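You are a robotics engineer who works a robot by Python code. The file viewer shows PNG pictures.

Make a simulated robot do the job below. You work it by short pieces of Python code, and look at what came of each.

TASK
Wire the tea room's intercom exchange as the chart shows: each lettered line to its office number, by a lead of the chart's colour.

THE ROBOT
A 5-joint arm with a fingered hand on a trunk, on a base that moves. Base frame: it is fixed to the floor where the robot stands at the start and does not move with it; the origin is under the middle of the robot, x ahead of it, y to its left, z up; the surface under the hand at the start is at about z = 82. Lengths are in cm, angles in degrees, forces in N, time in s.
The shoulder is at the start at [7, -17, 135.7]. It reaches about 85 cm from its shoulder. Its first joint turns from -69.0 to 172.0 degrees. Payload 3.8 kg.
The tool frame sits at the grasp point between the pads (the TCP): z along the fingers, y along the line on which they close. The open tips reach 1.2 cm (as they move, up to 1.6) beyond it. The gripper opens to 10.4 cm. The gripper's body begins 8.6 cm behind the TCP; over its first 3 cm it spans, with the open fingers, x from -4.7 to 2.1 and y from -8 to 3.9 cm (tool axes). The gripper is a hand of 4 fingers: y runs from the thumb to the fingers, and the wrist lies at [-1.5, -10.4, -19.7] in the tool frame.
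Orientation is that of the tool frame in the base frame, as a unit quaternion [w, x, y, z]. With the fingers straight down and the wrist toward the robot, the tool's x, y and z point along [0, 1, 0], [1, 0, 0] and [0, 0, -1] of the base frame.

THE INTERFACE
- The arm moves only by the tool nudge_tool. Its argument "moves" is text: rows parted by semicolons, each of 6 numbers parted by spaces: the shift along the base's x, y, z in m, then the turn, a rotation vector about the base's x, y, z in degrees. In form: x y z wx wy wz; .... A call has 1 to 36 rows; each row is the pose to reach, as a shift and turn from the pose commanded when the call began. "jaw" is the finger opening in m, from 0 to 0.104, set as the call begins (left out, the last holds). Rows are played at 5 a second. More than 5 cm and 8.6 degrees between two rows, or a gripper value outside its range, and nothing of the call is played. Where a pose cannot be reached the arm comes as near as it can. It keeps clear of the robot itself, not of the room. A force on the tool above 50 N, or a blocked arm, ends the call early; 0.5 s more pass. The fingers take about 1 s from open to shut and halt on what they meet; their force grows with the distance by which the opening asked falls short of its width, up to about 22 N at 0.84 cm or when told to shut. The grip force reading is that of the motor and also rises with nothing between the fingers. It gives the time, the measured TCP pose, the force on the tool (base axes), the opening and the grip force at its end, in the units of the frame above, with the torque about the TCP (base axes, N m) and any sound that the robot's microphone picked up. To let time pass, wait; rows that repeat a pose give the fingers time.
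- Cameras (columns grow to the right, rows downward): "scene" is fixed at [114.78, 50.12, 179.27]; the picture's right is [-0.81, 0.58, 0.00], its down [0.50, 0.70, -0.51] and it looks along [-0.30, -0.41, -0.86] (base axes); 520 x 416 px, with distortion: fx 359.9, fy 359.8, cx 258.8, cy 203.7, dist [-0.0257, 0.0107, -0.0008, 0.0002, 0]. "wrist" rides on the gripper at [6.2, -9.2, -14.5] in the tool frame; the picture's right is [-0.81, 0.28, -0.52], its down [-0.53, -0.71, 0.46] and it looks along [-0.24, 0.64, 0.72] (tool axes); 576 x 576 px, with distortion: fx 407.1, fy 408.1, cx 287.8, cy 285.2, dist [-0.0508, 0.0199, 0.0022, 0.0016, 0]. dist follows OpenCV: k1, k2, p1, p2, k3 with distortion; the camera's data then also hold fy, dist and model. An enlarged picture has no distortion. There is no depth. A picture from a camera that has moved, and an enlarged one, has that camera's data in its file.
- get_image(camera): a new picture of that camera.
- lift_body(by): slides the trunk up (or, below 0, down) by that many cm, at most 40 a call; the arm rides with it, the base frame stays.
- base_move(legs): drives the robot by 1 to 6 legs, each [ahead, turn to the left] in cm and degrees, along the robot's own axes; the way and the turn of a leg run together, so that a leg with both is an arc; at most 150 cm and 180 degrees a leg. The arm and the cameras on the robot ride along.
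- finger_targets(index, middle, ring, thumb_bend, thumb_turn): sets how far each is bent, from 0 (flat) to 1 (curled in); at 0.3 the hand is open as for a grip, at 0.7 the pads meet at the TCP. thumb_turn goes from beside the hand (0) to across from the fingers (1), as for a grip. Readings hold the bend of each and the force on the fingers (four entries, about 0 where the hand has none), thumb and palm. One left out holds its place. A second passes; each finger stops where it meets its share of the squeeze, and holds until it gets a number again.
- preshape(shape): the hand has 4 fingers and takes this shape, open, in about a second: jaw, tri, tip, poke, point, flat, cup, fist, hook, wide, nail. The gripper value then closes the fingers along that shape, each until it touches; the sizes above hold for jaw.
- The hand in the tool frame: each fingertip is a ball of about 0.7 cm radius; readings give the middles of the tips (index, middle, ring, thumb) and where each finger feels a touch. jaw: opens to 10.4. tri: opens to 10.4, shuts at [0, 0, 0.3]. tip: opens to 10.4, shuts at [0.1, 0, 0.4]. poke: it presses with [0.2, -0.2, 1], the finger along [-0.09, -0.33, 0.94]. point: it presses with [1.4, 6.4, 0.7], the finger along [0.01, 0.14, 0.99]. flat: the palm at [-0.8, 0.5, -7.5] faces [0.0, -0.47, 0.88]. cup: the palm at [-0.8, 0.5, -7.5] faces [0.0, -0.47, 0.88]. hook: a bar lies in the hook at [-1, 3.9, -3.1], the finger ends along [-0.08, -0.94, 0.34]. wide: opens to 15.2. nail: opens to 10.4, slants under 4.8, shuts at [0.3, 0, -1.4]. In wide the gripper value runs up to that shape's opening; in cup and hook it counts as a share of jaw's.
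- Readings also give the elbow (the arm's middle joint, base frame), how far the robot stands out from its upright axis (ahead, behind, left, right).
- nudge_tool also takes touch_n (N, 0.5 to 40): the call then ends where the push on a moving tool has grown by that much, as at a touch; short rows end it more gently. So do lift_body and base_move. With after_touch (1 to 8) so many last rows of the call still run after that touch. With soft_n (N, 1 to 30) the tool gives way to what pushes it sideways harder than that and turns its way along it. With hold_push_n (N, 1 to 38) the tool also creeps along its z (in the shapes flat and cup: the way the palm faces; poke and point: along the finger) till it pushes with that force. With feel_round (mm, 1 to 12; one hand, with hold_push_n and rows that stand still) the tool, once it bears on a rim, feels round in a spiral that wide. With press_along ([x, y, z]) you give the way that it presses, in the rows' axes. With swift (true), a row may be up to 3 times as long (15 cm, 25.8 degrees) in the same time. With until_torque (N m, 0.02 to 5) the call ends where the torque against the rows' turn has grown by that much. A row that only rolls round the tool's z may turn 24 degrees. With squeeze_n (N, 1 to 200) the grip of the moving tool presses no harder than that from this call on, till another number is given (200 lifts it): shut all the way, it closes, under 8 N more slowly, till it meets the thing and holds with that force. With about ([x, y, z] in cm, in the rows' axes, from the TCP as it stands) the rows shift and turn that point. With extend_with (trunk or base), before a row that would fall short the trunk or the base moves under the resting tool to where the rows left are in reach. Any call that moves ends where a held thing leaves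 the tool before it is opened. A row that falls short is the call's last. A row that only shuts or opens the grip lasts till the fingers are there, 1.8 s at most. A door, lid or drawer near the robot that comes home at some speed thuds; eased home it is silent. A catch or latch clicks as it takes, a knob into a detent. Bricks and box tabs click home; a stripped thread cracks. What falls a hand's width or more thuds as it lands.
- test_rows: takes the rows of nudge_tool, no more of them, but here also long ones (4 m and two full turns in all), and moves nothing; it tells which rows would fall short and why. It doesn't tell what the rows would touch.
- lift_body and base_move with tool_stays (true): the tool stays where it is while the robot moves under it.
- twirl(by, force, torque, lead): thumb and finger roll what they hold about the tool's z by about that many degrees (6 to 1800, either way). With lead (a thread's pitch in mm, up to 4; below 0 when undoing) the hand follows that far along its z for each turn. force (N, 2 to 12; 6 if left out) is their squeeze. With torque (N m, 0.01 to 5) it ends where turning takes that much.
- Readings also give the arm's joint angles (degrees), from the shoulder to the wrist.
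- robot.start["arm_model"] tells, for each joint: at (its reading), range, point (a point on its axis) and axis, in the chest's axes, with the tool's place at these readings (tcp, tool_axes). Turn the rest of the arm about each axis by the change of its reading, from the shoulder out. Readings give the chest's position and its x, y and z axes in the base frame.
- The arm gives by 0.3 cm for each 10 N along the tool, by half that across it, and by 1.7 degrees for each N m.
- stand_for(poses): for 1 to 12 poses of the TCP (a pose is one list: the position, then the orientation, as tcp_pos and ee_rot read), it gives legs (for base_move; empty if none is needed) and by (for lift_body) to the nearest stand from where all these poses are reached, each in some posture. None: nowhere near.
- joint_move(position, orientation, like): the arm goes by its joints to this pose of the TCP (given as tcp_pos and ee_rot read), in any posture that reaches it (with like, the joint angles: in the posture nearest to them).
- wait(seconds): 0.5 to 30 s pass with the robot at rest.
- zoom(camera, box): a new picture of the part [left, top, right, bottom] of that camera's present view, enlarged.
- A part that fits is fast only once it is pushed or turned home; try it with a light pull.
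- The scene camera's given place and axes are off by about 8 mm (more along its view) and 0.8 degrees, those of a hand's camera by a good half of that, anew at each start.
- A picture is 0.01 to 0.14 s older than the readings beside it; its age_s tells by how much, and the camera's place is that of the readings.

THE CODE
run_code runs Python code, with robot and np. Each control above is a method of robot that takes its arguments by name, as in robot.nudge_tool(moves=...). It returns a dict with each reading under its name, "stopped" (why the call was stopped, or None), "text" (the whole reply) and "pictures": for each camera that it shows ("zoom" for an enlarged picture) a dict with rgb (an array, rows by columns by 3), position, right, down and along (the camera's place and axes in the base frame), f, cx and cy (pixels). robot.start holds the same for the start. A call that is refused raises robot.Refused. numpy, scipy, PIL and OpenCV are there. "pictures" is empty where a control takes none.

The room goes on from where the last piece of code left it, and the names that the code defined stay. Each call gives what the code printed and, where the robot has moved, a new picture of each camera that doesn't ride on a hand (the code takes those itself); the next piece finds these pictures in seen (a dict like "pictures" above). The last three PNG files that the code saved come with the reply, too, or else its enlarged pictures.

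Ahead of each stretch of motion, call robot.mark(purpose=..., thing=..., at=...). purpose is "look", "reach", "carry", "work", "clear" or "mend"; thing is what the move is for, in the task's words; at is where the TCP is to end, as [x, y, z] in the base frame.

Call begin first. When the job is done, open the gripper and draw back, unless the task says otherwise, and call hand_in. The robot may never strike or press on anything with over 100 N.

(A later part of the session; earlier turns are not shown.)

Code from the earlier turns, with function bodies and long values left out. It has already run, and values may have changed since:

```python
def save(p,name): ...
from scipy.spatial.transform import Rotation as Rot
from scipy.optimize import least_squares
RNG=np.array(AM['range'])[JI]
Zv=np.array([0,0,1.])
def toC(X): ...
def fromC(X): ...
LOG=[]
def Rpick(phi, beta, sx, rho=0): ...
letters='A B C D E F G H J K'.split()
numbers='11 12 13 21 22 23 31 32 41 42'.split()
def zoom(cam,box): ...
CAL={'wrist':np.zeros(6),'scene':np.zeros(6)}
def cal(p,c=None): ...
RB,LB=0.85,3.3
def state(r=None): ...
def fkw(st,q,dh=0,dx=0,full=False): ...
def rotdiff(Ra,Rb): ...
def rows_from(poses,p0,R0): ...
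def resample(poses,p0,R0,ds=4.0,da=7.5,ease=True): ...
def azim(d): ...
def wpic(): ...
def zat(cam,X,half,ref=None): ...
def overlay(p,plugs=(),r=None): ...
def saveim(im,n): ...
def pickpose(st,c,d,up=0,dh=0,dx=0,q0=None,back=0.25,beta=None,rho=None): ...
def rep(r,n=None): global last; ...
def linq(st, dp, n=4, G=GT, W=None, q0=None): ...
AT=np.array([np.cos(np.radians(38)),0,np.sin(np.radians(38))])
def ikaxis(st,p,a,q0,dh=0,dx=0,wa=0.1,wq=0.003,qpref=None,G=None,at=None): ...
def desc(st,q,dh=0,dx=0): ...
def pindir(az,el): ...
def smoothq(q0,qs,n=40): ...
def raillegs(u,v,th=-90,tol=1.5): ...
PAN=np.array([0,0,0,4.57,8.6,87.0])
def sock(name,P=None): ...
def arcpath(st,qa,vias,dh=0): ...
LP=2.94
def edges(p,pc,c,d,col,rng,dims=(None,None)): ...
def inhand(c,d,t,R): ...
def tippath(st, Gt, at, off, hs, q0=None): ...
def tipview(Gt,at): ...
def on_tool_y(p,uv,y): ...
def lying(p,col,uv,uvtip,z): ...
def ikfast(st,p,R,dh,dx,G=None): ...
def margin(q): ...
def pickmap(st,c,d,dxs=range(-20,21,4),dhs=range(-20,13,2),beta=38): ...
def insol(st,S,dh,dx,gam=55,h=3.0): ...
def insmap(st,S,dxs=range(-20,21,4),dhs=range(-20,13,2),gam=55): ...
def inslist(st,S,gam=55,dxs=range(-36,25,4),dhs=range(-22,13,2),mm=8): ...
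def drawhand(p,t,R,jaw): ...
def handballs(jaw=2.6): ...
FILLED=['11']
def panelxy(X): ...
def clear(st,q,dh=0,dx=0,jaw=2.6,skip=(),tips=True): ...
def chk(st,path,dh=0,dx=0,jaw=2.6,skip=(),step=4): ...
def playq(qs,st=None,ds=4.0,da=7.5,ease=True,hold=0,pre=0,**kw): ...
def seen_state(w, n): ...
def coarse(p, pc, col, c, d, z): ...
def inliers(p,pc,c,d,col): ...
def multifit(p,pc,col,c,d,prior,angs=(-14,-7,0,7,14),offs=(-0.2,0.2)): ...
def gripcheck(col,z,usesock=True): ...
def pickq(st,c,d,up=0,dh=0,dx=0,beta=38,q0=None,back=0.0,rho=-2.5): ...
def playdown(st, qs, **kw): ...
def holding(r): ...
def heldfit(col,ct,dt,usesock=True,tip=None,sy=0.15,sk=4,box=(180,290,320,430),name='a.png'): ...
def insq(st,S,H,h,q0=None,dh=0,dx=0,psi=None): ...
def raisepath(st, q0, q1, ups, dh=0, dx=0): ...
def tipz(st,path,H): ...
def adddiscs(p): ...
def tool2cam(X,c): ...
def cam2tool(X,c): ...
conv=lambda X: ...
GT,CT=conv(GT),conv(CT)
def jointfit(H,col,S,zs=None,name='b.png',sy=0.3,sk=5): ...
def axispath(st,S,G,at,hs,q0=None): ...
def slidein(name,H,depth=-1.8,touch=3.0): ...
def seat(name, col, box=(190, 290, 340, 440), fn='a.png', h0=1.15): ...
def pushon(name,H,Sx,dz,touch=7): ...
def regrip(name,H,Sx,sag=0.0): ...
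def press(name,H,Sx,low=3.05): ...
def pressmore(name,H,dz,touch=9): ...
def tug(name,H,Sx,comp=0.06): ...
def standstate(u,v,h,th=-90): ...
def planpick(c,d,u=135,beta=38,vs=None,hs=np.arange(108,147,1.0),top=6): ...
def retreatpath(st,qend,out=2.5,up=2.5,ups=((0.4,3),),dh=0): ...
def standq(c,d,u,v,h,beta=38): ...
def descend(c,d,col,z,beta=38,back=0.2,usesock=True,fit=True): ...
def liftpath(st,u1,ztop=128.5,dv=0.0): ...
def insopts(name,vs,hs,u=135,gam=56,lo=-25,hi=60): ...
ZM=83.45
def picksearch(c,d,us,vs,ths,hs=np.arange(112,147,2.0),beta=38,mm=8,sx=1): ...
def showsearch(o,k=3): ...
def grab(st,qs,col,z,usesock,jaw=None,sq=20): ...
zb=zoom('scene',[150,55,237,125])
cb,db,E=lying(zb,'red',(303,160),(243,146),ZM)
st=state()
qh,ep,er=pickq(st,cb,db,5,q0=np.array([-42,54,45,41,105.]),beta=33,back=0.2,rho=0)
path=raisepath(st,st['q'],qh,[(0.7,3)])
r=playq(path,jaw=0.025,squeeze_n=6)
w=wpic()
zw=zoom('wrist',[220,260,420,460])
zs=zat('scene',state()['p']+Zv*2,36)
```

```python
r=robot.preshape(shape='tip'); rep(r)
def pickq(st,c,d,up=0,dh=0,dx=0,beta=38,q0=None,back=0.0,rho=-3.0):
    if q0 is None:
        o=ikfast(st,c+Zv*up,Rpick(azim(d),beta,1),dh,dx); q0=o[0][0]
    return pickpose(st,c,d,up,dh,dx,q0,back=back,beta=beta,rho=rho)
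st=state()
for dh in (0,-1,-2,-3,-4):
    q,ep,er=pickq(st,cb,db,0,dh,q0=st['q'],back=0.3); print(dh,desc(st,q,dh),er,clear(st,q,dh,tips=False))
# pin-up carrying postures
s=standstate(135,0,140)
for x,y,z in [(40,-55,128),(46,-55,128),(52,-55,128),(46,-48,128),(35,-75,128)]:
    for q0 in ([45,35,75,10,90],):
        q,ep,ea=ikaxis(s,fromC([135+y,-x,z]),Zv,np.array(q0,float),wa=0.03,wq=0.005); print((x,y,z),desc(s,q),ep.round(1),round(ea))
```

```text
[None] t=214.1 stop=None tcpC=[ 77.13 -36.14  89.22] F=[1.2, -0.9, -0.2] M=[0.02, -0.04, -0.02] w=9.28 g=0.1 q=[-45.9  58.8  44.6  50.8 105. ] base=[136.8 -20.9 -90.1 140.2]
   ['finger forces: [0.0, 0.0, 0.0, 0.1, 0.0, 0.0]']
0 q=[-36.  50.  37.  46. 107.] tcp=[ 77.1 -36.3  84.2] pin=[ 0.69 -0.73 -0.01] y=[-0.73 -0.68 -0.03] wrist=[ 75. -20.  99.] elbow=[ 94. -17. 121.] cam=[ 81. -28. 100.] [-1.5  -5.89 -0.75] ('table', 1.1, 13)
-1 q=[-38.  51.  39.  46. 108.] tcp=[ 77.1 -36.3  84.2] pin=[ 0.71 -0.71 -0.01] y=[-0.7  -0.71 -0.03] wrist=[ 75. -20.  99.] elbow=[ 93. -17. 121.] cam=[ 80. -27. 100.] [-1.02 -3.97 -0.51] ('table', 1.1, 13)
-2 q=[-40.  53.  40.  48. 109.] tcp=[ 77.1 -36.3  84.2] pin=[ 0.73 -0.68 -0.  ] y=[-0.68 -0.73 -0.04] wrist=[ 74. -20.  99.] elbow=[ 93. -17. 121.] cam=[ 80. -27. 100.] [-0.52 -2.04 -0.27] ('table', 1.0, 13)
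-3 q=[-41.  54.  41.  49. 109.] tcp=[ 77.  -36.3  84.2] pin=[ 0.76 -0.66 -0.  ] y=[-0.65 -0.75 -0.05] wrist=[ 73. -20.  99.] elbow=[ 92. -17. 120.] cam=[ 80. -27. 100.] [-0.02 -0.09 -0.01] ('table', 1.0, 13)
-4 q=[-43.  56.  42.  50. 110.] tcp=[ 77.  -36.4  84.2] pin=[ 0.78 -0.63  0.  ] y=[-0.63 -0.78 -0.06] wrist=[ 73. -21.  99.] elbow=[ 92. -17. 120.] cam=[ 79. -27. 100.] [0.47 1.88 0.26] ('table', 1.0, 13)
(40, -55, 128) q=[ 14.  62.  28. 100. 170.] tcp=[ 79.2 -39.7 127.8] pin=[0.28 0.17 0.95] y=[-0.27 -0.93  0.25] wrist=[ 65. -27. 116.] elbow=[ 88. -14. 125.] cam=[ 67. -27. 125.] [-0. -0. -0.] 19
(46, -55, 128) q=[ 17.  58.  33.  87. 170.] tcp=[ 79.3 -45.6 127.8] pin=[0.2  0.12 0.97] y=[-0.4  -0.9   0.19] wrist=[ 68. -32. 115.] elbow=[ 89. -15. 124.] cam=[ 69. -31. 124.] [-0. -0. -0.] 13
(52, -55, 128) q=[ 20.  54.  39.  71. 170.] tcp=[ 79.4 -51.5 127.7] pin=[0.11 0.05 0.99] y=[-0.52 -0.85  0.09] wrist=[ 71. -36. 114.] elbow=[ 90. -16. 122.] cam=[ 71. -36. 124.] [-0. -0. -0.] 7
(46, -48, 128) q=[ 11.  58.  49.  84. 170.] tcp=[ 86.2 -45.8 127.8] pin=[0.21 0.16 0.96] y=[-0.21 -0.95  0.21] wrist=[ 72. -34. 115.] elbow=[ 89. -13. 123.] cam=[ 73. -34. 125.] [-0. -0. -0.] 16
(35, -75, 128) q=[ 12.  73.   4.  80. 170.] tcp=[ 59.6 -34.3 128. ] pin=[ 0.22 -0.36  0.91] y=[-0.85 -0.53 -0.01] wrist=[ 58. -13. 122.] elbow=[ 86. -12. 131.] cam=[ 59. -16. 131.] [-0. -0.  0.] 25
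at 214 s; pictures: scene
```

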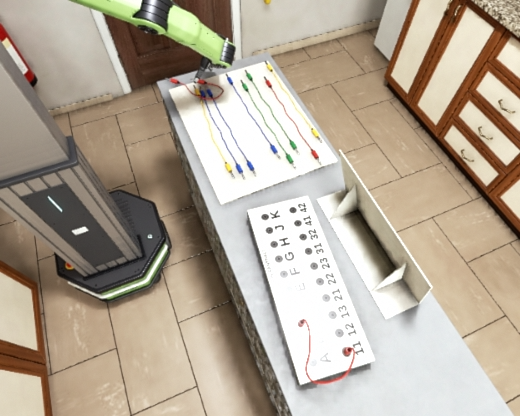

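```python
NT=np.array([-AT[2],0,AT[0]])
def ikpos(st,P,q6,q7,q0,dh=0):
    f=lambda x:(lambda p,R:p+R@GT-P)(*fkw(st,np.r_[x,q6,q7],dh))
    s_=least_squares(f,np.clip(q0[:3],RNG[:3,0]+1,RNG[:3,1]-1),bounds=(RNG[:3,0]+.5,RNG[:3,1]-.5)); return np.r_[s_.x,q6,q7],np.linalg.norm(s_.fun)
for P in [(79,-44,128),(79,-44,112)]:
    print(P,': pin height, outward height; rows q6, columns q7')
    for q6 in (-100,-70,-40,-10,20,50):
        row=''
        for q7 in (-30,10,50,90,130,165):
            q,e=ikpos(s,fromC(P),q6,q7,np.array([10,60,90.])); p,R=fkw(s,q); row+=f"  {(R@AT)[2]:5.2f},{(R@NT)[2]:5.2f}" if e<0.2 else '            .'
        print(f'{q6:5d}',row,q.round(),toC(fkw(s,q,full=True)[2][2]).round())
```

```text
(79, -44, 128) : pin height, outward height; rows q6, columns q7
 -100   -0.87, 0.41  -0.97, 0.10  -0.80,-0.24  -0.59,-0.36            .            . [ -18.   90.  124. -100.  165.] [ 84. -10. 139.]
  -70             .            .            .            .            .            . [-18.  90. 112. -70. 165.] [ 84. -10. 139.]
  -40             .            .            .            .            .            . [-18.  90.  98. -40. 165.] [ 84. -10. 139.]
  -10             .            .            .            .            .            . [-18.  90.  85. -10. 165.] [ 84. -10. 139.]
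   20             .            .            .            .            .            . [-18.  90.  72.  20. 165.] [ 84. -10. 139.]
   50             .            .            .            .            .            . [-18.  90.  59.  50. 165.] [ 84. -10. 139.]
(79, -44, 112) : pin height, outward height; rows q6, columns q7
 -100   -0.88, 0.08  -0.98,-0.17  -0.82,-0.50  -0.46,-0.81  -0.01,-0.98   0.32,-0.93 [  -6.   58.  114. -100.  165.] [ 89.  -8. 122.]
  -70   -0.73, 0.37  -0.98, 0.18  -0.97,-0.10            .            .            . [-37.  90. 113. -70. 165.] [ 84.  -9. 138.]
  -40             .            .            .            .            .            . [-37.  90. 100. -40. 165.] [ 84.  -9. 138.]
  -10             .            .            .            .            .            . [-37.  90.  86. -10. 165.] [ 84.  -9. 138.]
   20             .            .            .            .            .            . [-37.  90.  73.  20. 165.] [ 84.  -9. 138.]
   50             .            .            .            .   0.13,-0.99   0.55,-0.78 [-29.  80.  59.  50. 165.] [ 85.  -7. 133.]
at 214 s; pictures: none, as the robot has not moved
```

```python
def ikpos(st,P,q6,q7,dh=0,starts=((20,50,90),(50,30,100),(-10,70,60))):
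    best=None
    for q0 in starts:
        f=lambda x:(lambda p,R:p+R@GT-P)(*fkw(st,np.r_[x,q6,q7],dh))
        s_=least_squares(f,q0,bounds=([-62,5,6],[150,88,140]),max_nfev=30)
        e=np.linalg.norm(s_.fun)
        if best is None or e<best[1]: best=(np.r_[s_.x,q6,q7],e)
        if e<0.05: break
    return best
def hangtorque(R,at=None):
    at=AT if at is None else at; a=R@at; n=R@np.array([-at[2],0,at[0]]); phi=np.arccos(np.clip(a[2],-1,1))
    return (2.2*np.sin(phi)+9*np.sin(phi/2))*(-n[2])/max(np.sin(phi),1e-3)   # in units of the lead's weight x cm
for h in (125,140):
    s=standstate(135,0,h)
    for x in (44,52,60):
        print('trunk',h,'x',x,end=': ')
        for q6 in (-100,-70,-40,-10,20,50,80):
            o=[]
            for q7 in (130,150,168):
                q,e=ikpos(s,fromC([79,-x,127]),q6,q7)
                if e<0.2: R=fkw(s,q)[1]; o.append((abs(hangtorque(R)),q,(R@AT)[2]))
            if o: b=min(o,key=lambda x:x[0]); print(f" q{b[1].round().astype(int)} T{b[0]:.1f} up{b[2]:.2f};",end='')
        print()
```

```text
trunk 125 x 44: 
trunk 125 x 52:  q[  29   62  117 -100  168] T3.5 up0.72; q[ 41  57  31  80 130] T0.1 up0.64;
trunk 125 x 60:  q[  51   44   97 -100  168] T2.6 up0.46; q[ 28  58 105 -70 168] T2.6 up0.81; q[  3  88 101 -40 168] T4.6 up0.74; q[ 16  72  72  20 168] T2.5 up0.93; q[ 37  53  46  50 150] T0.3 up0.93; q[ 63  42   6  80 130] T1.7 up0.83;
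trunk 140 x 44:  q[  1  70  42  80 168] T3.1 up0.89;
trunk 140 x 52:  q[  17   57  113 -100  168] T5.2 up0.55; q[ -4  75  58  50 168] T4.0 up0.81; q[ 29  49  25  80 168] T0.5 up0.99;
trunk 140 x 60:  q[  40   41   93 -100  168] T4.5 up0.32; q[ 17  54 102 -70 168] T4.0 up0.67; q[  0  71  98 -40 168] T4.7 up0.72; q[ -7  80  87 -10 168] T5.2 up0.68; q[  7  63  69  20 168] T2.8 up0.90; q[ 25  48  42  50 168] T0.1 up1.00;
at 214 s; pictures: none, as the robot has not moved
```

```python
def seatangle(r):
    tl=[x for x in r['text'].split('\n') if x.startswith('touch')]
    import re
    try:
        T=eval(tl[0][6:].replace('-,','None,').replace('-]','None]')); o=[(np.array(T[i])-r['fingertips'][i])@NT for i in (0,3)]
        return np.round(o,2)
    except Exception: return None
def grab(st,qs,col,z,usesock,jaw=None,pre=0):
    kw={} if jaw is None else dict(jaw=jaw,squeeze_n=8)
    r=playdown(st,[st['q']]*0+qs,pre=pre,**kw); print(r['fingertips']); assert r['stopped'] and 'force' in r['stopped']
    s=state(); hh=(s['p']+s['R']@GT)[2]-z; print('  grip point over the axis',round(hh,2),'rho',round(np.degrees(s['R'][2,1]),1)); assert hh<0.3
    r=playq(linq(s,[0,0,-0.15],1),s,ds=0.2,ease=False,hold=4,jaw=0.0,squeeze_n=8); print(r['fingertips'],'contacts outward',seatangle(r))
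    ct,dt=gripcheck(col,z,usesock); print('  depth',round((ct-GT)@np.array([-dt[2],0,dt[0]]),2)); return ct,dt
def playdown(st,qs,pre=0,**kw):
    p0,R0=fkw(st,st['q']); P=[fkw(st,q) for q in qs]
    rs=[(p0,R0)]*pre+resample(P[:-1],p0,R0,0.5,3,False); rs+=resample(P[-1:],*P[-2],0.09,3,False)
    r=robot.nudge_tool(moves=rows_from(rs,p0,R0),touch_n=4.0,**kw); rep(r,len(rs)); return r
r=robot.lift_body(by=-2.7); rep(r)
st,qs,cb,db=descend(cb,db,'red',ZM,back=0.55,usesock=False)
ct,dt=grab(st,qs,'red',ZM,False,jaw=0.023,pre=4)
```

```text
[None] t=215.4 stop=None tcpC=[ 77.12 -36.19  86.55] F=[0.0, 0.2, 0.2] M=[-0.02, 0.02, 0.01] w=9.94 g=0.0 q=[-45.8  58.8  44.5  50.9 105. ] base=[136.9 -20.8 -90.1 137.4]
   ['finger forces: [0.1, 0.0, 0.0, 0.0, 0.1, 0.0]']
  scores [111, 111, 110, 110, 110, 72, 57, 42, 40]
  fit: edges [array([28, 27, 15,  5])] cost 1.5 dims 
  plug moved by [-0.16  0.09 -0.  ] 0.1 now [ 77.31 -36.7   83.45] -40.8
  from 2.11 side 0.2 q=[-40.  53.  39.  49. 109.] tcp=[ 76.7 -36.1  83.7] pin=[ 0 [-0.49 -1.95 -0.26] ('table', 0.5, 13) margin 26
[18] t=220.8 stop=stopped in row 17: the force on the tool changed by as much as was asked; the commanded pose now lies on the row's line, as far along as the tool got tcpC=[ 76.72 -36.1   84.2 ] F=[0.1, -1.0, 2.1] M=[-0.04, 0.03, 0.04] w=2.39 g=0.1 q=[-40.4  53.8  39.8  48.4 109.3] base=[136.9 -20.9 -90.1 137.5]
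   ['finger forces: [2.5, 0.0, 0.1, 0.0, 0.0, 0.0]', 'touch: [[-0.45, 1.78, 1.05], -, -, -]', "stopped in row 17: the force on the tool changed by as much as was asked; the commanded pose now lies on the row's line, as far along as the tool got"]
[[0.01, 1.75, 0.33], [-0.83, -0.43, -4.77], [-2.48, -0.66, -5.49], [-0.04, -2.03, 0.39]]
  grip point over the axis -0.02 rho -2.7
[5] t=222.2 stop=None tcpC=[ 76.76 -36.1   84.18] F=[-1.1, -0.5, 3.0] M=[-0.06, 0.05, -0.04] w=1.33 g=8.1 q=[-40.1  53.6  39.6  48.5 109. ] base=[136.9 -20.8 -90.1 137.5]
   ['mean force: [-1.23, -0.87, 4.17]', 'finger forces: [8.7, 0.1, 0.0, 0.1, 6.2, 0.0]', 'touch: [[-0.1, 0.88, 0.59], -, -, [0.02, -0.75, 0.26]]']
   miss [ 0.12 -0.03  0.16] [-0.19  0.03  0.13]
[[0.13, 1.17, 0.39], [-0.74, -0.43, -5.1], [-2.52, -0.7, -5.83], [0.02, -1.26, 0.23]] contacts outward [0.3  0.02]
  scores [62, 61, 58, 57, 29, 28, 22, 18, 14, 13]
  fit: edges [array([26, 18,  0,  5])] cost 0.9 dims 
  in hand [0.05 0.1  1.  ] [ 0.79 -0.06  0.61] angle 37.4 height -0.02 0.004
  depth -0.0
at 222 s; pictures: scene, a.png, b.png
```

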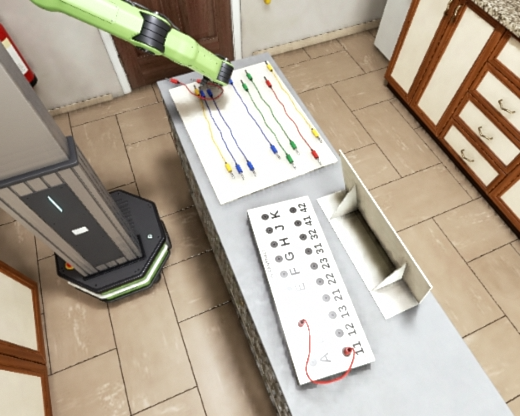

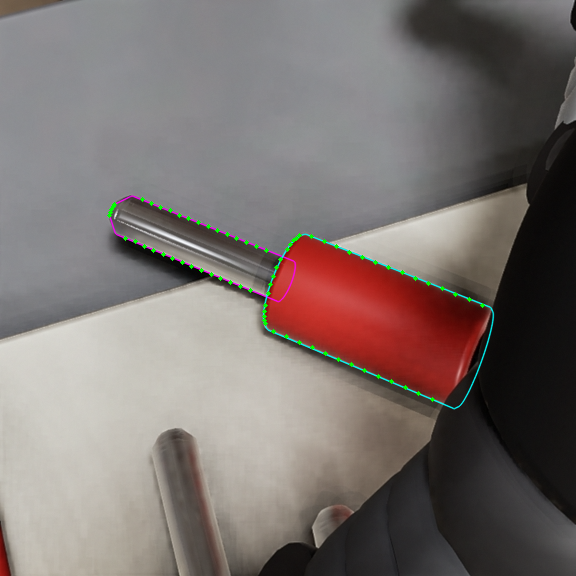

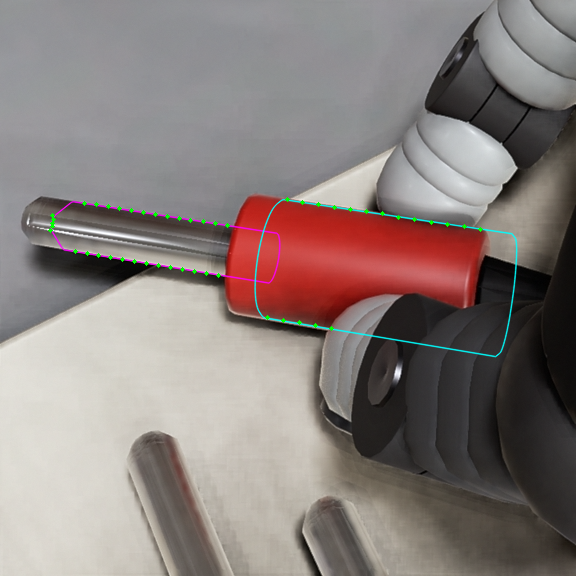

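```python
sp=dict(robot.get_image(camera='scene')['pictures']['scene']); sp['cam']='scene'
z=zoom('scene',[0,0,520,416]); save(z,'a.png'); print(z['rgb'].shape)
w=wpic(); save(w,'b.png')
```

```text
(417, 520, 3)
at 222 s; pictures: a.png, b.png
```

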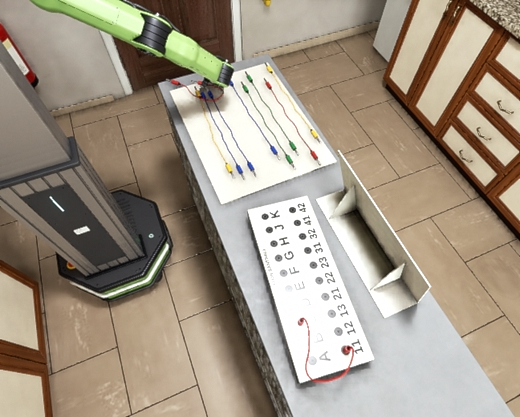

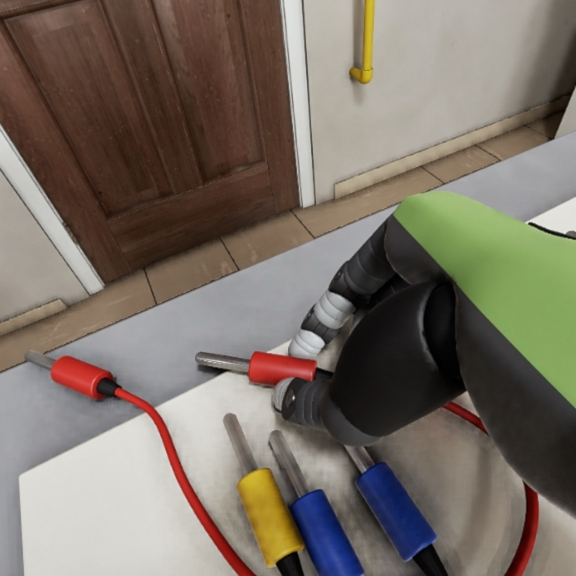

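```python
z=zoom('scene',[155,55,275,151]); save(z,'a.png')
zw=zoom('wrist',[180,300,340,460]); save(zw,'b.png')
print(RNG, AT, GT, CT, NT, CAL, PAN, FILLED)
for k in letters+numbers: print(k,toC(sock(k)).round(2))
print(LOG[-3:][0].keys())
```

```text
[[ -66.  170.]
 [ -23.  147.]
 [   2.  144.]
 [-115.  115.]
 [-172.  172.]] [0.79 0.   0.62] [-0.22  0.1   0.8 ] [-0.04  0.05  0.54] [-0.62  0.    0.79] {'wrist': array([-0.42, -0.4 , -0.39,  0.04, -0.46, -0.17]), 'scene': array([ 0.83,  1.03,  1.35,  0.42, -0.05, -0.18])} [75.66 70.19  7.21  4.47  8.45 86.93] ['11', 'C']
A [84.04 69.13 86.93]
B [83.48 64.7  86.93]
C [82.92 60.27 86.93]
D [82.35 55.83 86.93]
E [81.79 51.4  86.93]
F [81.23 46.97 86.93]
G [80.67 42.54 86.93]
H [80.11 38.1  86.93]
J [79.55 33.67 86.93]
K [78.99 29.24 86.93]
11 [75.66 70.19 86.93]
12 [75.1  65.76 86.93]
13 [74.53 61.33 86.93]
21 [73.97 56.89 86.93]
22 [73.41 52.46 86.93]
23 [72.85 48.03 86.93]
31 [72.29 43.6  86.93]
32 [71.73 39.16 86.93]
41 [71.17 34.73 86.93]
42 [70.61 30.3  86.93]
dict_keys(['stopped', 'text', 'time', 'tcp_pos', 'ee_rot', 'contact_force', 'moment', 'gripper_width', 'grip_force', 'shape', 'bend', 'finger forces', 'fingertips', 'joint angles', 'elbow', 'trunk travel left (down, up)', 'robot x, y, heading', 'stands out', 'chest position', 'chest axes'])
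at 222 s; pictures: a.png, b.png
```

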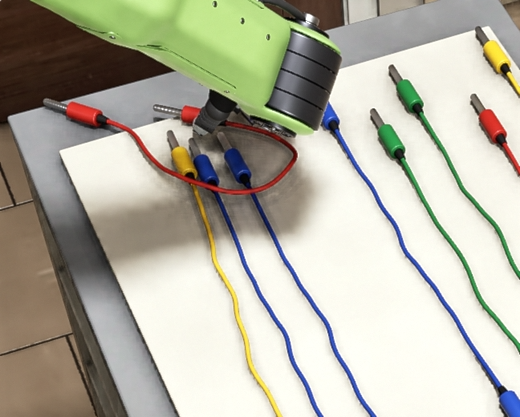

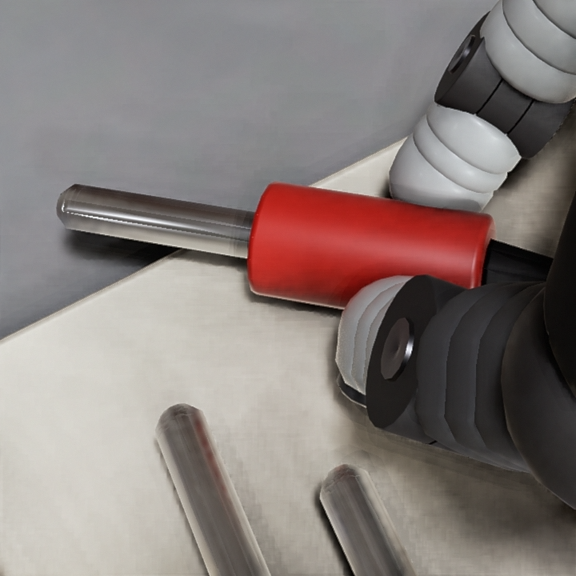

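```python
st=state()
Hg=dict(ct=np.array([0.4,0.08,1.27]),dt=np.array([0.79,-0.06,0.61])); Hg['dt']/=np.linalg.norm(Hg['dt']); Hg['Gt']=Hg['ct']+Hg['dt']*(LB/2+LP)
for h in (130,134,137.5,140):
  s=standstate(135,0,h)
  for x in (30,40,52):
    row=[]
    for q6,q7 in ((-110,168),(-90,168),(-70,168),(-50,168),(-20,168),(20,168),(-70,130),(-110,130)):
        q,e=ikpos(s,fromC([79,-x,127.5]),q6,q7)
        p,R=fkw(s,q); row.append(f"{q[:3].round()} {q6},{q7} e{e:.0f} el{np.degrees(np.arcsin((R@AT)[2])):.0f} T{hangtorque(R):.1f}" if e<0.5 else '-')
    print(h,x,' | '.join(row))
insopts('12',np.arange(68,84,2.0),np.arange(134,147,2.0))
```

```text
130 30 - | - | - | - | - | - | - | -
130 40 - | - | - | - | - | - | - | -
130 52 [ 35.  54. 113.] -110,168 e0 el34 T4.0 | [ 10.  74. 119.] -90,168 e0 el47 T4.6 | - | - | - | - | - | [ 36.  56. 112.] -110,130 e0 el27 T6.5
134 30 - | - | - | - | - | - | - | -
134 40 - | - | - | - | - | - | - | -
134 52 [ 31.  53. 112.] -110,168 e0 el31 T4.5 | [  8.  72. 119.] -90,168 e0 el44 T5.0 | - | - | - | - | - | [ 32.  55. 111.] -110,130 e0 el23 T6.9
137.5 30 - | - | - | - | - | - | - | -
137.5 40 - | - | - | - | - | - | - | -
137.5 52 [ 28.  52. 111.] -110,168 e0 el28 T4.9 | [  6.  68. 117.] -90,168 e0 el40 T5.2 | - | - | - | - | - | [ 30.  54. 110.] -110,130 e0 el19 T7.2
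140 30 - | - | - | - | - | - | - | -
140 40 - | - | - | - | - | - | - | -
140 52 [ 27.  51. 109.] -110,168 e0 el26 T5.2 | [  6.  66. 116.] -90,168 e0 el38 T5.4 | - | - | - | - | - | [ 28.  53. 108.] -110,130 e0 el16 T7.5
insert 12 : lean/margin; rows trunk, columns base v
           68       70       72       74       76       78       80       82
 134         .        .        .        .        .        .   26/6     10/4  
 136         .        .        .   28/4     24/10    20/12    10/7    -10/1  
 138    24/2     24/5     22/11    20/16    14/12     8/9     -4/5          .
 140    18/11    16/15    14/17    10/14     6/12    -4/9          .        .
 142    12/18    10/19     8/17     2/14    -6/12         .        .        .
 144     6/22     4/19     0/17    -8/14         .        .        .        .
 146     0/22    -4/19   -10/17         .        .        .        .        .
at 222 s; pictures: none, as the robot has not moved
```

```python
S=sock('12')
for h,v in ((137.5,74),(137.5,75.5),(137.5,77),(140,74),(140,76)):
    s=standstate(135,v,h); o=[x for x in insol(s,S,0,0,52,4.4) if -25<=x[0]<=60]
    if not o: print(h,v,'none'); continue
    out=[]
    for hh in (2.0,-1.8,-2.9):
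        q,ep,ea=insq(s,S,Hg,hh,psi=o[0][0]); out.append(f"{q.round()} e{ea:.1f} m{margin(q):.0f} {clear(s,q,jaw=1.5,skip=('12',))}")
    print(h,v,o[0][0],' | '.join(out))
s=standstate(135,0,137.5)
for x in (46,48,50,52,55,58):
    row=[]
    for q6 in (-110,-100,-90,-80,-70):
        q,e=ikpos(s,fromC([78,-x,127.5]),q6,168); p,R=fkw(s,q)
        row.append(f"{q.round()} el{np.degrees(np.arcsin((R@AT)[2])):.0f} az{azim(toC(R@AT)):.0f} T{hangtorque(R):.1f}" if e<0.5 else '-')
    print(x,' | '.join(row))
print(desc(st,st['q']),hangtorque(st['R']))
```

```text
137.5 74 34.0 [-64.  72. 113. -92.  90.] e0.3 m2 ('11', 3.3, 6) | [-43.  56. 101. -97.  75.] e0.0 m18 ('panel', 2.3, 6) | [-38.  53.  96. -98.  73.] e0.0 m17 ('panel', 1.2, 6)
137.5 75.5 34.0 [-60.  71. 113. -92.  86.] e0.0 m6 ('11', 3.3, 6) | [-38.  55.  98. -99.  72.] e0.0 m16 ('panel', 2.3, 6) | [ -33.   52.   94. -100.   70.] e0.0 m15 ('panel', 1.2, 6)
137.5 77 32.0 [-55.  69. 112. -94.  81.] e0.0 m11 ('11', 3.3, 6) | [ -33.   53.   95. -101.   69.] e0.0 m14 ('panel', 2.3, 6) | [ -27.   50.   90. -102.   68.] e0.0 m13 ('panel', 1.2, 6)
140 74 24.0 [-49.  61. 105. -95.  78.] e0.0 m17 ('11', 3.4, 6) | [-33.  50.  90. -99.  71.] e0.0 m16 ('panel', 2.3, 6) | [-28.  48.  85. -99.  70.] e0.0 m16 ('panel', 1.2, 6)
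140 76 22.0 [-43.  58. 103. -97.  73.] e0.0 m18 ('11', 3.5, 6) | [ -25.   48.   85. -102.   68.] e0.0 m13 ('panel', 2.3, 6) | [ -21.   47.   79. -102.   68.] e0.0 m13 ('panel', 1.2, 6)
46 [   8.   69.  122. -110.  168.] el36 az-138 T5.7 | - | - | - | -
48 [  16.   62.  118. -110.  168.] el34 az-147 T5.4 | [   1.   74.  121. -100.  168.] el37 az-124 T5.7 | - | - | -
50 [  23.   56.  113. -110.  168.] el31 az-153 T5.2 | [  11.   65.  117. -100.  168.] el38 az-137 T5.3 | [ -6.  82. 119. -90. 168.] el36 az-109 T5.9 | - | -
52 [  29.   52.  109. -110.  168.] el27 az-158 T5.0 | [  19.   59.  113. -100.  168.] el36 az-145 T4.9 | [  7.  68. 116. -90. 168.] el40 az-127 T5.2 | [-11.  88. 116. -80. 168.] el32 az-98 T6.0 | -
55 [  38.   46.  100. -110.  168.] el21 az-163 T4.8 | [  28.   51.  106. -100.  168.] el31 az-154 T4.5 | [ 19.  57. 110. -90. 168.] el38 az-142 T4.5 | [  9.  66. 111. -80. 168.] el43 az-125 T4.8 | [ -4.  80. 111. -70. 168.] el39 az-101 T5.6
58 [  47.   42.   90. -110.  168.] el13 az-166 T4.8 | [  37.   46.   98. -100.  168.] el25 az-159 T4.3 | [ 28.  50. 103. -90. 168.] el34 az-151 T4.1 | [ 20.  56. 105. -80. 168.] el41 az-140 T4.1 | [ 12.  62. 106. -70. 168.] el45 az-125 T4.3
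q=[-40.  54.  40.  48. 109.] tcp=[ 76.7 -36.1  84.1] pin=[ 0.74 -0.68 -0.01] y=[-0.68 -0.74 -0.04] wrist=[ 74. -20.  99.] elbow=[ 93. -17. 120.] cam=[ 80. -27. 100.] 8.584199190199344
at 222 s; pictures: none, as the robot has not moved
```

```python
def layarc(st,qa,du=0.0):
    p,R=fkw(st,st['q']); P0=toC(p+R@GT); p,R=fkw(st,qa); P1=toC(p+R@GT); vias=[]
    for a,fv,fz,fu in ((0.25,.24,.28,0.6),(0.6,.58,.62,1.0)):
        vias.append(([P0[0]+(P1[0]+du-P0[0])*fu,P0[1]+(P1[1]-P0[1])*fv,P0[2]+(P1[2]-P0[2])*fz],a))
    return arcpath(st,qa,vias)
def showpath(st,path,step=4,jaw=1.5,skip=()):
    for q in path[step-1::step]:
        p,R=fkw(st,q); a=toC(R@AT)
        print('   ',q.round(),toC(p+R@GT).round(1),f'az{azim(a):.0f} el{np.degrees(np.arcsin(a[2])):.0f} T{hangtorque(R):.1f}',clear(st,q,jaw=jaw,skip=skip),'m',round(margin(q)))
st=state(); sA=dict(st); sA['c']=st['c']+Zv*2.5
def pathA(sA):
    p,R=fkw(sA,sA['q']); u0,v0,z0=toC(p+R@GT); q=sA['q']; qs=[]
    for P,az,el in (([u0,v0-0.7,z0+3],-42,0),([u0+0.8,v0-5,95],-52,3),([u0+1.5,-49,103],-68,8)):
        q,ep,ea=ikaxis(sA,fromC(P),pindir(az,el),q,wa=0.03,wq=0.02); qs.append(q)
    return smoothq(sA['q'],qs)
pa=pathA(sA); showpath(sA,pa,8)
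sB=standstate(136.5,9.5,140); sB['q']=pa[-1]
def pathB(sB,x=50,y=-60,z=127.5,q6=-100):
    u,v=toC(sB['c'])[:2]; P1=toC(sB['c']+sB['Rc']@[x,y,0]); P1[2]=z
    qt,e=ikpos(sB,fromC(P1),q6,168); assert e<0.3
    p,R=fkw(sB,sB['q']); P0=toC(p+R@GT)
    vias=[(P0+(P1-P0)*[f,fv,f],a) for f,fv,a in ((0.35,0.42,0.3),(0.7,0.78,0.62))]
    return arcpath(sB,qt,vias)
pb=pathB(sB); showpath(sB,pb,4)
sC=standstate(135,76.5,140); sC['q']=pb[-1]
qa,ep,ea=insq(sC,S,Hg,2.0,psi=22); print(qa,ea)
pc_=layarc(sC,qa,-2); showpath(sC,pc_,4)
for s_,p_ in ((sA,pa),(sB,pb),(sC,pc_)):
    p0,R0=fkw(s_,s_['q']); print(len(resample([fkw(s_,q) for q in p_],p0,R0,4,7.5)))
```

```text
[-44.  59.  42.  55. 116.] [ 76.9 -37.9  90.3] az-38 el4 T8.3 ('table', 6.9, 0) m 22
    [-45.  64.  44.  59. 127.] [ 77.5 -40.5  93.9] az-39 el11 T7.7 ('table', 10.3, 13) m 21
    [-46.  69.  45.  61. 138.] [ 77.9 -43.4  97.2] az-41 el16 T7.2 ('table', 13.0, 13) m 20
    [-46.  73.  47.  63. 149.] [ 78.2 -46.2 100.3] az-45 el20 T6.6 ('table', 15.4, 13) m 20
    [-47.  77.  48.  64. 161.] [ 78.3 -49.  103. ] az-51 el22 T5.9 ('table', 17.8, 13) m 11
    [-38.  87.  50.  63. 163.] [ 78.  -29.4 112.3] az-41 el24 T6.3 ('table', 27.2, 13) m 9
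    [-35.  86.  57.  50. 164.] [ 78.7 -33.7 112.1] az-44 el24 T6.5 ('table', 27.2, 13) m 8
    [-33.  86.  68.  28. 164.] [ 78.9 -38.5 110.8] az-52 el21 T7.0 ('table', 26.3, 13) m 8
    [-32.  86.  81.   0. 164.] [ 78.8 -41.8 109.8] az-62 el17 T7.4 ('table', 26.0, 13) m 8
    [-31.  86.  94. -29. 164.] [ 78.5 -42.4 110.4] az-75 el13 T7.7 ('table', 27.1, 13) m 8
    [-29.  86. 105. -57. 165.] [ 78.2 -40.4 112.8] az-87 el12 T7.7 ('table', 29.4, 6) m 7
    [-27.  86. 114. -79. 165.] [ 77.8 -37.5 116.4] az-98 el14 T7.4 ('table', 32.8, 6) m 7
    [-23.  85. 117. -92. 165.] [ 77.  -35.7 120.1] az-106 el18 T7.0 ('table', 36.5, 6) m 7
    [ -9.  77. 115. -97. 166.] [ 75.5 -36.2 124. ] az-121 el29 T6.5 ('table', 39.6, 13) m 6
    [  14.   62.  110. -100.  168.] [ 76.5 -40.5 127.5] az-144 el34 T5.5 ('table', 36.1, 25) m 4
[-41.23  57.67 102.4  -98.03  72.29] 0.0006924667465131629
    [   6.   66.  112. -103.  161.] [ 74.4  29.8 124.7] az-134 el28 T6.5 ('chart', 23.5, 0) m 11
    [  -2.   70.  114. -106.  152.] [ 74.   33.  121.8] az-126 el19 T7.2 ('chart', 21.2, 0) m 9
    [  -9.   71.  114. -108.  144.] [ 73.9  36.  118. ] az-121 el8 T7.7 ('chart', 18.6, 0) m 7
    [ -17.   72.  114. -108.  134.] [ 73.8  39.8 113.6] az-118 el-6 T7.9 ('chart', 15.9, 0) m 7
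    [ -24.   72.  114. -108.  124.] [ 73.5  44.1 109.9] az-118 el-21 T7.6 ('chart', 14.1, 0) m 7
    [ -30.   72.  113. -108.  114.] [ 73.2  48.2 107.3] az-119 el-36 T7.0 ('chart', 13.1, 0) m 7
    [ -34.   71.  112. -108.  103.] [ 73.   51.8 105.3] az-122 el-48 T6.0 ('chart', 12.6, 0) m 7
    [ -37.   68.  109. -106.   93.] [ 73.1  56.1 102.1] az-127 el-61 T4.9 ('C', 12.7, 6) m 9
    [ -40.   63.  106. -102.   83.] [73.8 61.  98.2] az-134 el-74 T3.5 ('C', 8.8, 7) m 13
    [-41.  58. 102. -98.  72.] [75.1 65.8 94.1] az-160 el-87 T-0.9 ('11', 3.5, 6) m 17
7
23
22
at 222 s; pictures: none, as the robot has not moved
```

```python
qt=pb[-1]
s0_=standstate(136.9,0,140)
def showrel(s,path,step=4):
    for q in path[step-1::step]:
        p,R=fkw(s,q); a=toC(R@AT); P=toC(p+R@GT)
        print('   ',q.round(),f'u{P[0]:.1f} x{-P[1]:.1f} z{P[2]:.1f}',f'az{azim(a):.0f} el{np.degrees(np.arcsin(a[2])):.0f} T{hangtorque(R):.1f} m{margin(q):.0f}')
showrel(s0_,[st['q']+(qt-st['q'])*a for a in np.linspace(0,1,41)[1:]])
print()
for P in ([78,-22,95],[78,-28,100],[78,-34,105],[78,-40,112],[78,-45,120]):
    row=[]
    for q6 in (40,20,0,-20,-40,-60,-80,-100):
        q,e=ikpos(s0_,fromC(P),q6,150,starts=((-30,60,60),(0,60,90))); p,R=fkw(s0_,q)
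        row.append(f"{q[:4].round()} el{np.degrees(np.arcsin((R@AT)[2])):.0f}" if e<0.5 else '-')
    print(P,' | '.join(row))
```

```text
[-35.  54.  47.  34. 115.] u75.7 x23.4 z85.6 az-51 el1 T8.5 m31
    [-29.  55.  54.  19. 121.] u74.7 x30.8 z86.9 az-59 el2 T8.4 m37
    [-24.  56.  61.   4. 127.] u74.0 x37.5 z89.6 az-68 el5 T8.3 m42
    [-18.  57.  68. -11. 133.] u73.5 x43.3 z93.4 az-77 el9 T8.0 m39
    [-13.  58.  75. -26. 138.] u73.3 x47.9 z98.3 az-87 el13 T7.7 m34
    [ -8.  58.  82. -41. 144.] u73.4 x51.2 z103.9 az-97 el18 T7.4 m28
    [ -2.  59.  89. -55. 150.] u73.8 x53.1 z109.9 az-107 el23 T7.0 m22
    [  3.  60.  96. -70. 156.] u74.5 x53.5 z116.1 az-118 el28 T6.5 m16
    [  9.  61. 103. -85. 162.] u75.6 x52.4 z122.0 az-131 el31 T6.0 m10
    [  14.   62.  110. -100.  168.] u76.9 x50.0 z127.5 az-144 el34 T5.5 m4

[78, -22, 95] - | - | - | - | - | - | [-56.  74. 111. -80.] el-27 | [ -34.   56.  106. -100.] el-16
[78, -28, 100] - | - | - | - | - | - | - | [ -32.   62.  111. -100.] el-10
[78, -34, 105] - | - | - | - | - | - | - | [ -25.   65.  113. -100.] el-3
[78, -40, 112] - | - | - | - | - | - | - | [ -17.   69.  115. -100.] el6
[78, -45, 120] - | - | - | - | - | - | - | [  -6.   70.  116. -100.] el17
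at 222 s; pictures: none, as the robot has not moved
```

```python
def nearq(s,P,qp,wq=np.array([.01,.01,.01,.02,.3])):
    return ikaxis(s,fromC(P),-Zv,qp,wa=0.0,wq=wq,qpref=qp)[0]
def topq(s,x=50,y=-57,z=127.5,q6=-100):
    P1=toC(s['c']+s['Rc']@[x,y,0]); P1[2]=z
    q,e=ikpos(s,fromC(P1),q6,168); assert e<0.3,e
    return q
st=state(); sA=dict(st); sA['c']=st['c']+Zv*2.5
qt=topq(sA); print(qt)
p,R=fkw(sA,sA['q']); u0,v0,z0=toC(p+R@GT); q0=sA['q']
pa=smoothq(q0,[nearq(sA,[u0,v0-3,z0+3.5],q0+(qt-q0)*0.05),nearq(sA,[u0+0.3,-50,95],q0+(qt-q0)*0.2)])
showrel(standstate(136.9,0,140),pa,8)
robot.mark(purpose='carry',thing='red lead, plug for office 12',at=list(np.round(sock('12')+Zv*7,1)))
r=robot.lift_body(by=2.5); rep(r); assert holding(r)
r=playq(pa,ds=3.5,squeeze_n=20); print(r['fingertips'])
H=heldfit('red',Hg['ct'],Hg['dt'],usesock=False)
save(wpic(),'b.png')
```

```text
[  10.61   62.65  116.04 -100.    168.  ]
    [-44.  58.  45.  47. 110.] u76.8 x16.8 z87.8 az-38 el-2 T8.6 m22
    [-47.  63.  50.  45. 112.] u76.9 x19.2 z89.6 az-34 el-3 T8.7 m19
    [-49.  68.  54.  42. 115.] u77.0 x22.2 z91.4 az-31 el-4 T8.7 m17
    [-50.  73.  58.  39. 117.] u77.1 x25.5 z93.1 az-29 el-6 T8.8 m16
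    [-50.  78.  62.  34. 121.] u77.2 x29.3 z95.0 az-27 el-8 T8.9 m16
[None] t=223.2 stop=None tcpC=[ 76.61 -36.09  86.25] F=[0.1, -0.1, -0.7] M=[0.03, -0.03, 0.01] w=1.36 g=3.0 q=[-40.4  53.7  39.8  48.5 109.1] base=[136.8 -20.9 -90.1 139.8]
   ['finger forces: [2.3, 0.0, 0.1, 0.0, 2.3, 0.1]', 'touch: [[0.05, 0.8, 0.52], -, -, [0.08, -0.7, 0.41]]']
[6] t=224.9 stop=None tcpC=[ 76.83 -49.87  95.7 ] F=[-0.5, 0.1, -0.3] M=[-0.01, 0.01, 0.0] w=1.16 g=9.3 q=[-50.1  78.2  61.9  34.5 120.9] base=[136.9 -20.8 -90.1 139.8]
   ['finger forces: [7.8, 0.1, 0.1, 0.1, 7.5, 0.0]', 'touch: [[0.02, 0.69, 0.37], -, -, [-0.1, -0.73, 0.39]]']
   miss [-0.06  0.04  0.11] [-0.3  -0.19 -0.27]
[[0.14, 1.03, 0.46], [-0.81, -0.25, -5.79], [-2.54, -0.41, -6.53], [-0.02, -1.19, 0.28]]
  scores [95, 95, 95, 95, 54, 54, 53, 51, 42, 34]
  fit: edges [array([28, 20, 15,  5])] cost 2.1 dims 
  in hand [0.3  0.02 1.25] [ 0.78 -0.01  0.63] angle 38.7
at 225 s; pictures: scene, a.png, b.png
```

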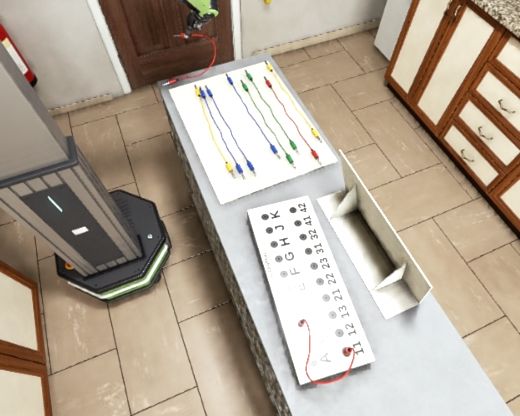

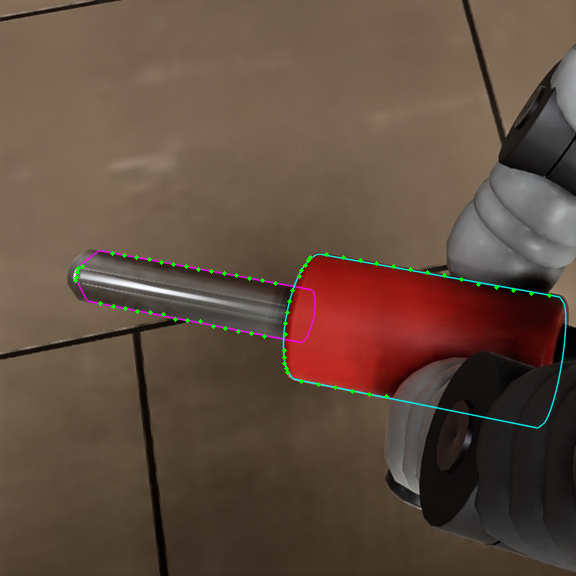

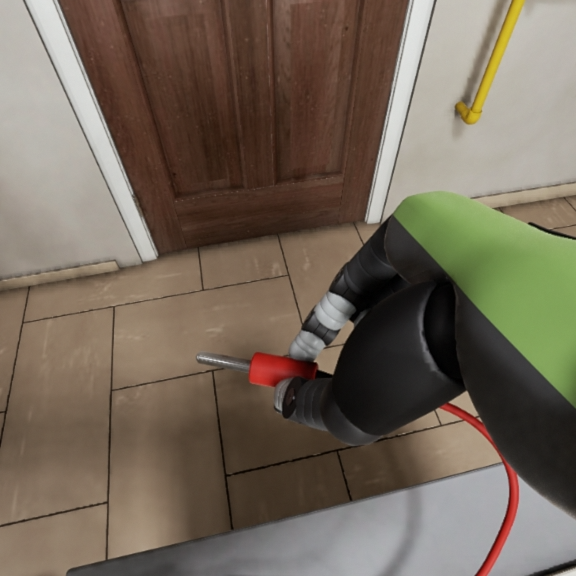

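```python
z=zoom('scene',[145,20,245,100]); save(z,'a.png')
zc=cal(z)
print(z['rgb'].shape)
```

```text
(417, 520, 3)
at 225 s; pictures: a.png
```

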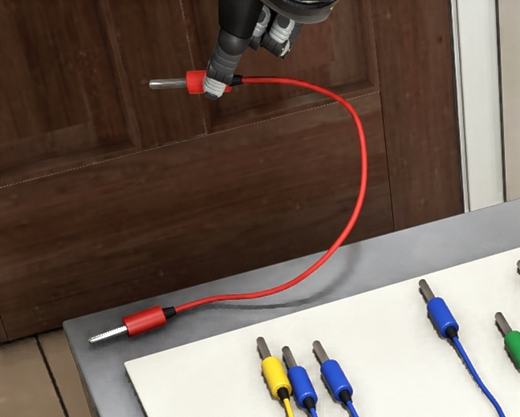

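```python
def playslow(qs,st,zslow,ds=4.0,da=8.0,slow=1.4,first=False,**kw):
    # as playq, but with short rows above the height zslow (where the free plug leaves or meets the surface)
    p0,R0=fkw(st,st['q']); P=[(p0,R0)]+[fkw(st,q) for q in qs]; s=[0]
    for a,b in zip(P[:-1],P[1:]):
        f=np.clip(((a[0][2]+b[0][2])/2-zslow+4)/4,0,1); d_=ds+(slow-ds)*f
        s.append(s[-1]+max(np.linalg.norm(b[0]-a[0])/d_,np.linalg.norm(rotdiff(b[1],a[1]))/da))
    s=np.array(s); n=int(np.ceil(s[-1]+1)); w=np.ones(n); w[0]=w[-1]=0.5; rs=[]
    for tt in np.cumsum(w)/w.sum()*s[-1]:
        i=max(min(np.searchsorted(s,tt-1e-9),len(s)-1),1); a=(tt-s[i-1])/max(s[i]-s[i-1],1e-9); A_,B_=P[i-1],P[i]
        rs.append((A_[0]+a*(B_[0]-A_[0]),Rot.from_rotvec(np.radians(rotdiff(B_[1],A_[1]))*a).as_matrix()@A_[1]))
    if kw.pop('test',False): print(len(rs),robot.test_rows(moves=rows_from(rs,p0,R0))['text'].split('\n')[0]); return
    r=robot.nudge_tool(moves=rows_from(rs,p0,R0),**kw); rep(r,len(rs)); return r
def scoop(st,qt):
    return [st['q']+(qt-st['q'])*a for a in np.linspace(0,1,41)[1:]]
st=state(); qt=topq(st,50,-57.5); pb=scoop(st,qt); showrel(standstate(136.9,0,140),pb,5); playslow(pb,st,123,test=True)
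Hg=dict(ct=H['ct']+H['dt']*0.03,dt=H['dt']); Hg['Gt']=Hg['ct']+Hg['dt']*(LB/2+LP)
sC=standstate(135,76,140); sC['q']=qt; qa,ep,ea=insq(sC,S,Hg,2.0,psi=22); print(qa,ea,margin(qa))
pc_=layarc(sC,qa,-2); showpath(sC,pc_,5)
```

```text
[-42.  76.  69.  18. 127.] u76.6 x36.0 z95.9 az-41 el-6 T8.9 m24
    [-35.  74.  75.   1. 133.] u76.2 x42.0 z98.2 az-54 el-2 T8.6 m31
    [-27.  72.  82. -16. 139.] u76.0 x46.9 z101.9 az-66 el5 T8.2 m33
    [-19.  70.  89. -33. 144.] u75.9 x50.6 z106.6 az-79 el12 T7.8 m28
    [-12.  69.  95. -50. 150.] u76.2 x52.8 z112.0 az-92 el20 T7.2 m22
    [ -4.  67. 102. -66. 156.] u76.9 x53.4 z117.5 az-106 el27 T6.6 m16
    [  4.  65. 109. -83. 162.] u77.9 x52.4 z122.9 az-122 el33 T6.0 m10
    [  11.   63.  115. -100.  168.] u79.4 x50.0 z127.7 az-139 el35 T5.4 m4
18 every row is in reach
[-50.25  62.68 106.53 -90.72  75.67] 0.0019038867080837585 15.749845515456506
    [   1.   69.  117. -104.  159.] [ 75.9  30.2 124. ] az-127 el27 T6.7 ('chart', 24.0, 0) m 11
    [  -9.   73.  117. -106.  149.] [ 75.   34.1 120.1] az-119 el13 T7.4 ('chart', 20.8, 0) m 9
    [ -19.   75.  117. -107.  138.] [ 74.6  38.2 115. ] az-115 el-4 T7.7 ('chart', 17.4, 0) m 8
    [ -29.   76.  116. -106.  126.] [ 73.9  43.5 110.2] az-114 el-23 T7.4 ('chart', 14.6, 0) m 9
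    [ -37.   76.  114. -106.  113.] [ 73.1  48.8 107. ] az-117 el-41 T6.3 ('chart', 12.9, 0) m 9
    [ -43.   75.  112. -103.  101.] [ 72.8  53.8 103.7] az-121 el-57 T4.9 ('chart', 12.7, 0) m 12
    [-47.  70. 110. -98.  88.] [73.4 59.6 99.1] az-126 el-74 T3.6 ('C', 9.8, 7) m 17
    [-50.  63. 107. -91.  76.] [75.1 65.7 94.1] az-101 el-89 T6.3 ('11', 3.4, 6) m 16
at 225 s; pictures: scene
```

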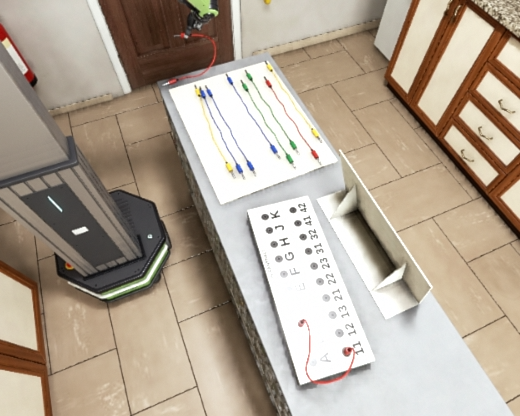

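```python
def ok(r):
    assert holding(r), 'grip lost or stopped'
robot.mark(purpose='carry',thing='red lead, plug for office 12',at=list(np.round(sock('12')+Zv*7,1)))
r=robot.base_move(legs=[[-30,0]]); rep(r); ok(r)
st=state(); r=playslow(scoop(st,topq(st,50,-57.5)),st,123); ok(r)
r=robot.base_move(legs=raillegs(135,76)); rep(r); ok(r)
st=state(); qa,ep,ea=insq(st,S,Hg,2.2,psi=22); r=playslow(layarc(st,qa,-2),st,130); ok(r); print(r['fingertips'])
H=heldfit('red',Hg['ct'],Hg['dt'])
save(wpic(),'b.png')
```

```text
[None] t=226.9 stop=None tcpC=[ 76.94 -19.28  95.82] F=[-0.3, 0.0, 0.2] M=[-0.02, 0.0, -0.01] w=1.17 g=9.0 q=[-50.2  78.1  62.2  33.8 120.5] base=[137.    9.8 -90.3 140.1]
   ['finger forces: [7.6, 0.0, 0.1, 0.0, 7.0, 0.1]', 'touch: [[-0.03, 0.68, 0.43], -, -, [0.05, -0.67, 0.35]]']
[18] t=231.2 stop=None tcpC=[ 79.7  -39.6  127.76] F=[0.0, -0.2, -0.3] M=[-0.01, -0.04, 0.03] w=1.02 g=8.9 q=[  10.8   62.5  115.1 -100.   168.1] base=[136.9   9.3 -90.3 140.1]
   ['finger forces: [7.6, 0.0, 0.0, 0.1, 7.2, 0.1]', 'touch: [[0.0, 0.77, 0.49], -, -, [-0.13, -0.56, 0.45]]']
[None] t=236.6 stop=stopped in leg 2: the held thing left the tool; the commanded pose is now the measured one tcpC=[ 77.98  27.92 127.73] F=[0.4, 0.7, -0.8] M=[-0.04, -0.01, 0.0] w=0.0 g=13.4 q=[  10.9   62.5  115.2 -100.1  168.1] base=[135.3  76.5 -90.6 140. ]
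   ['finger forces: [0.0, 0.0, 0.0, 0.0, 0.0, 0.0]', 'heard: thud', 'stopped in leg 2: the held thing left the tool; the commanded pose is now the measured one']
Traceback (most recent call last):
  File "code118", line 6, in <module>
    r=robot.base_move(legs=raillegs(135,76)); rep(r); ok(r)
                                                      ~~^^^
  File "code118", line 2, in ok
    assert holding(r), 'grip lost or stopped'
           ~~~~~~~^^^
AssertionError: grip lost or stopped
at 237 s; pictures: scene
```

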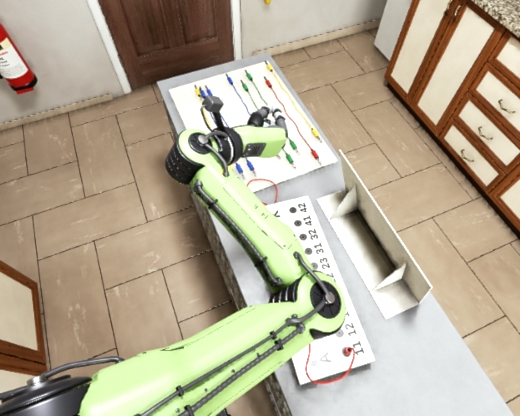

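```python
z=zoom('scene',[190,140,350,268]); save(z,'a.png')
w=wpic(); save(w,'b.png')
for l in LOG[-5:]: print(l['time'],l['gripper_width'],l['fingertips'][0],l['fingertips'][3],l['bend'],l['finger forces'])
```

```text
223.2 1.36 [0.12, 1.34, 0.39] [0.06, -1.26, 0.18] [0.65, 0.99, 1.0, 0.65, 1.0] [2.3, 0.0, 0.1, 0.0, 2.3, 0.1]
224.9 1.16 [0.14, 1.03, 0.46] [-0.02, -1.19, 0.28] [0.67, 1.0, 1.0, 0.66, 1.0] [7.8, 0.1, 0.1, 0.1, 7.5, 0.0]
226.9 1.17 [0.15, 1.05, 0.35] [0.09, -1.12, 0.28] [0.67, 1.0, 1.0, 0.66, 1.0] [7.6, 0.0, 0.1, 0.0, 7.0, 0.1]
231.2 1.02 [0.07, 1.17, 0.46] [0.03, -1.13, 0.33] [0.66, 1.0, 1.0, 0.67, 1.0] [7.6, 0.0, 0.0, 0.1, 7.2, 0.1]
236.6 0.0 [0.21, 0.5, 0.39] [-0.09, -0.31, 0.31] [0.7, 0.98, 1.0, 0.7, 1.0] [0.0, 0.0, 0.0, 0.0, 0.0, 0.0]
at 237 s; pictures: a.png, b.png
```

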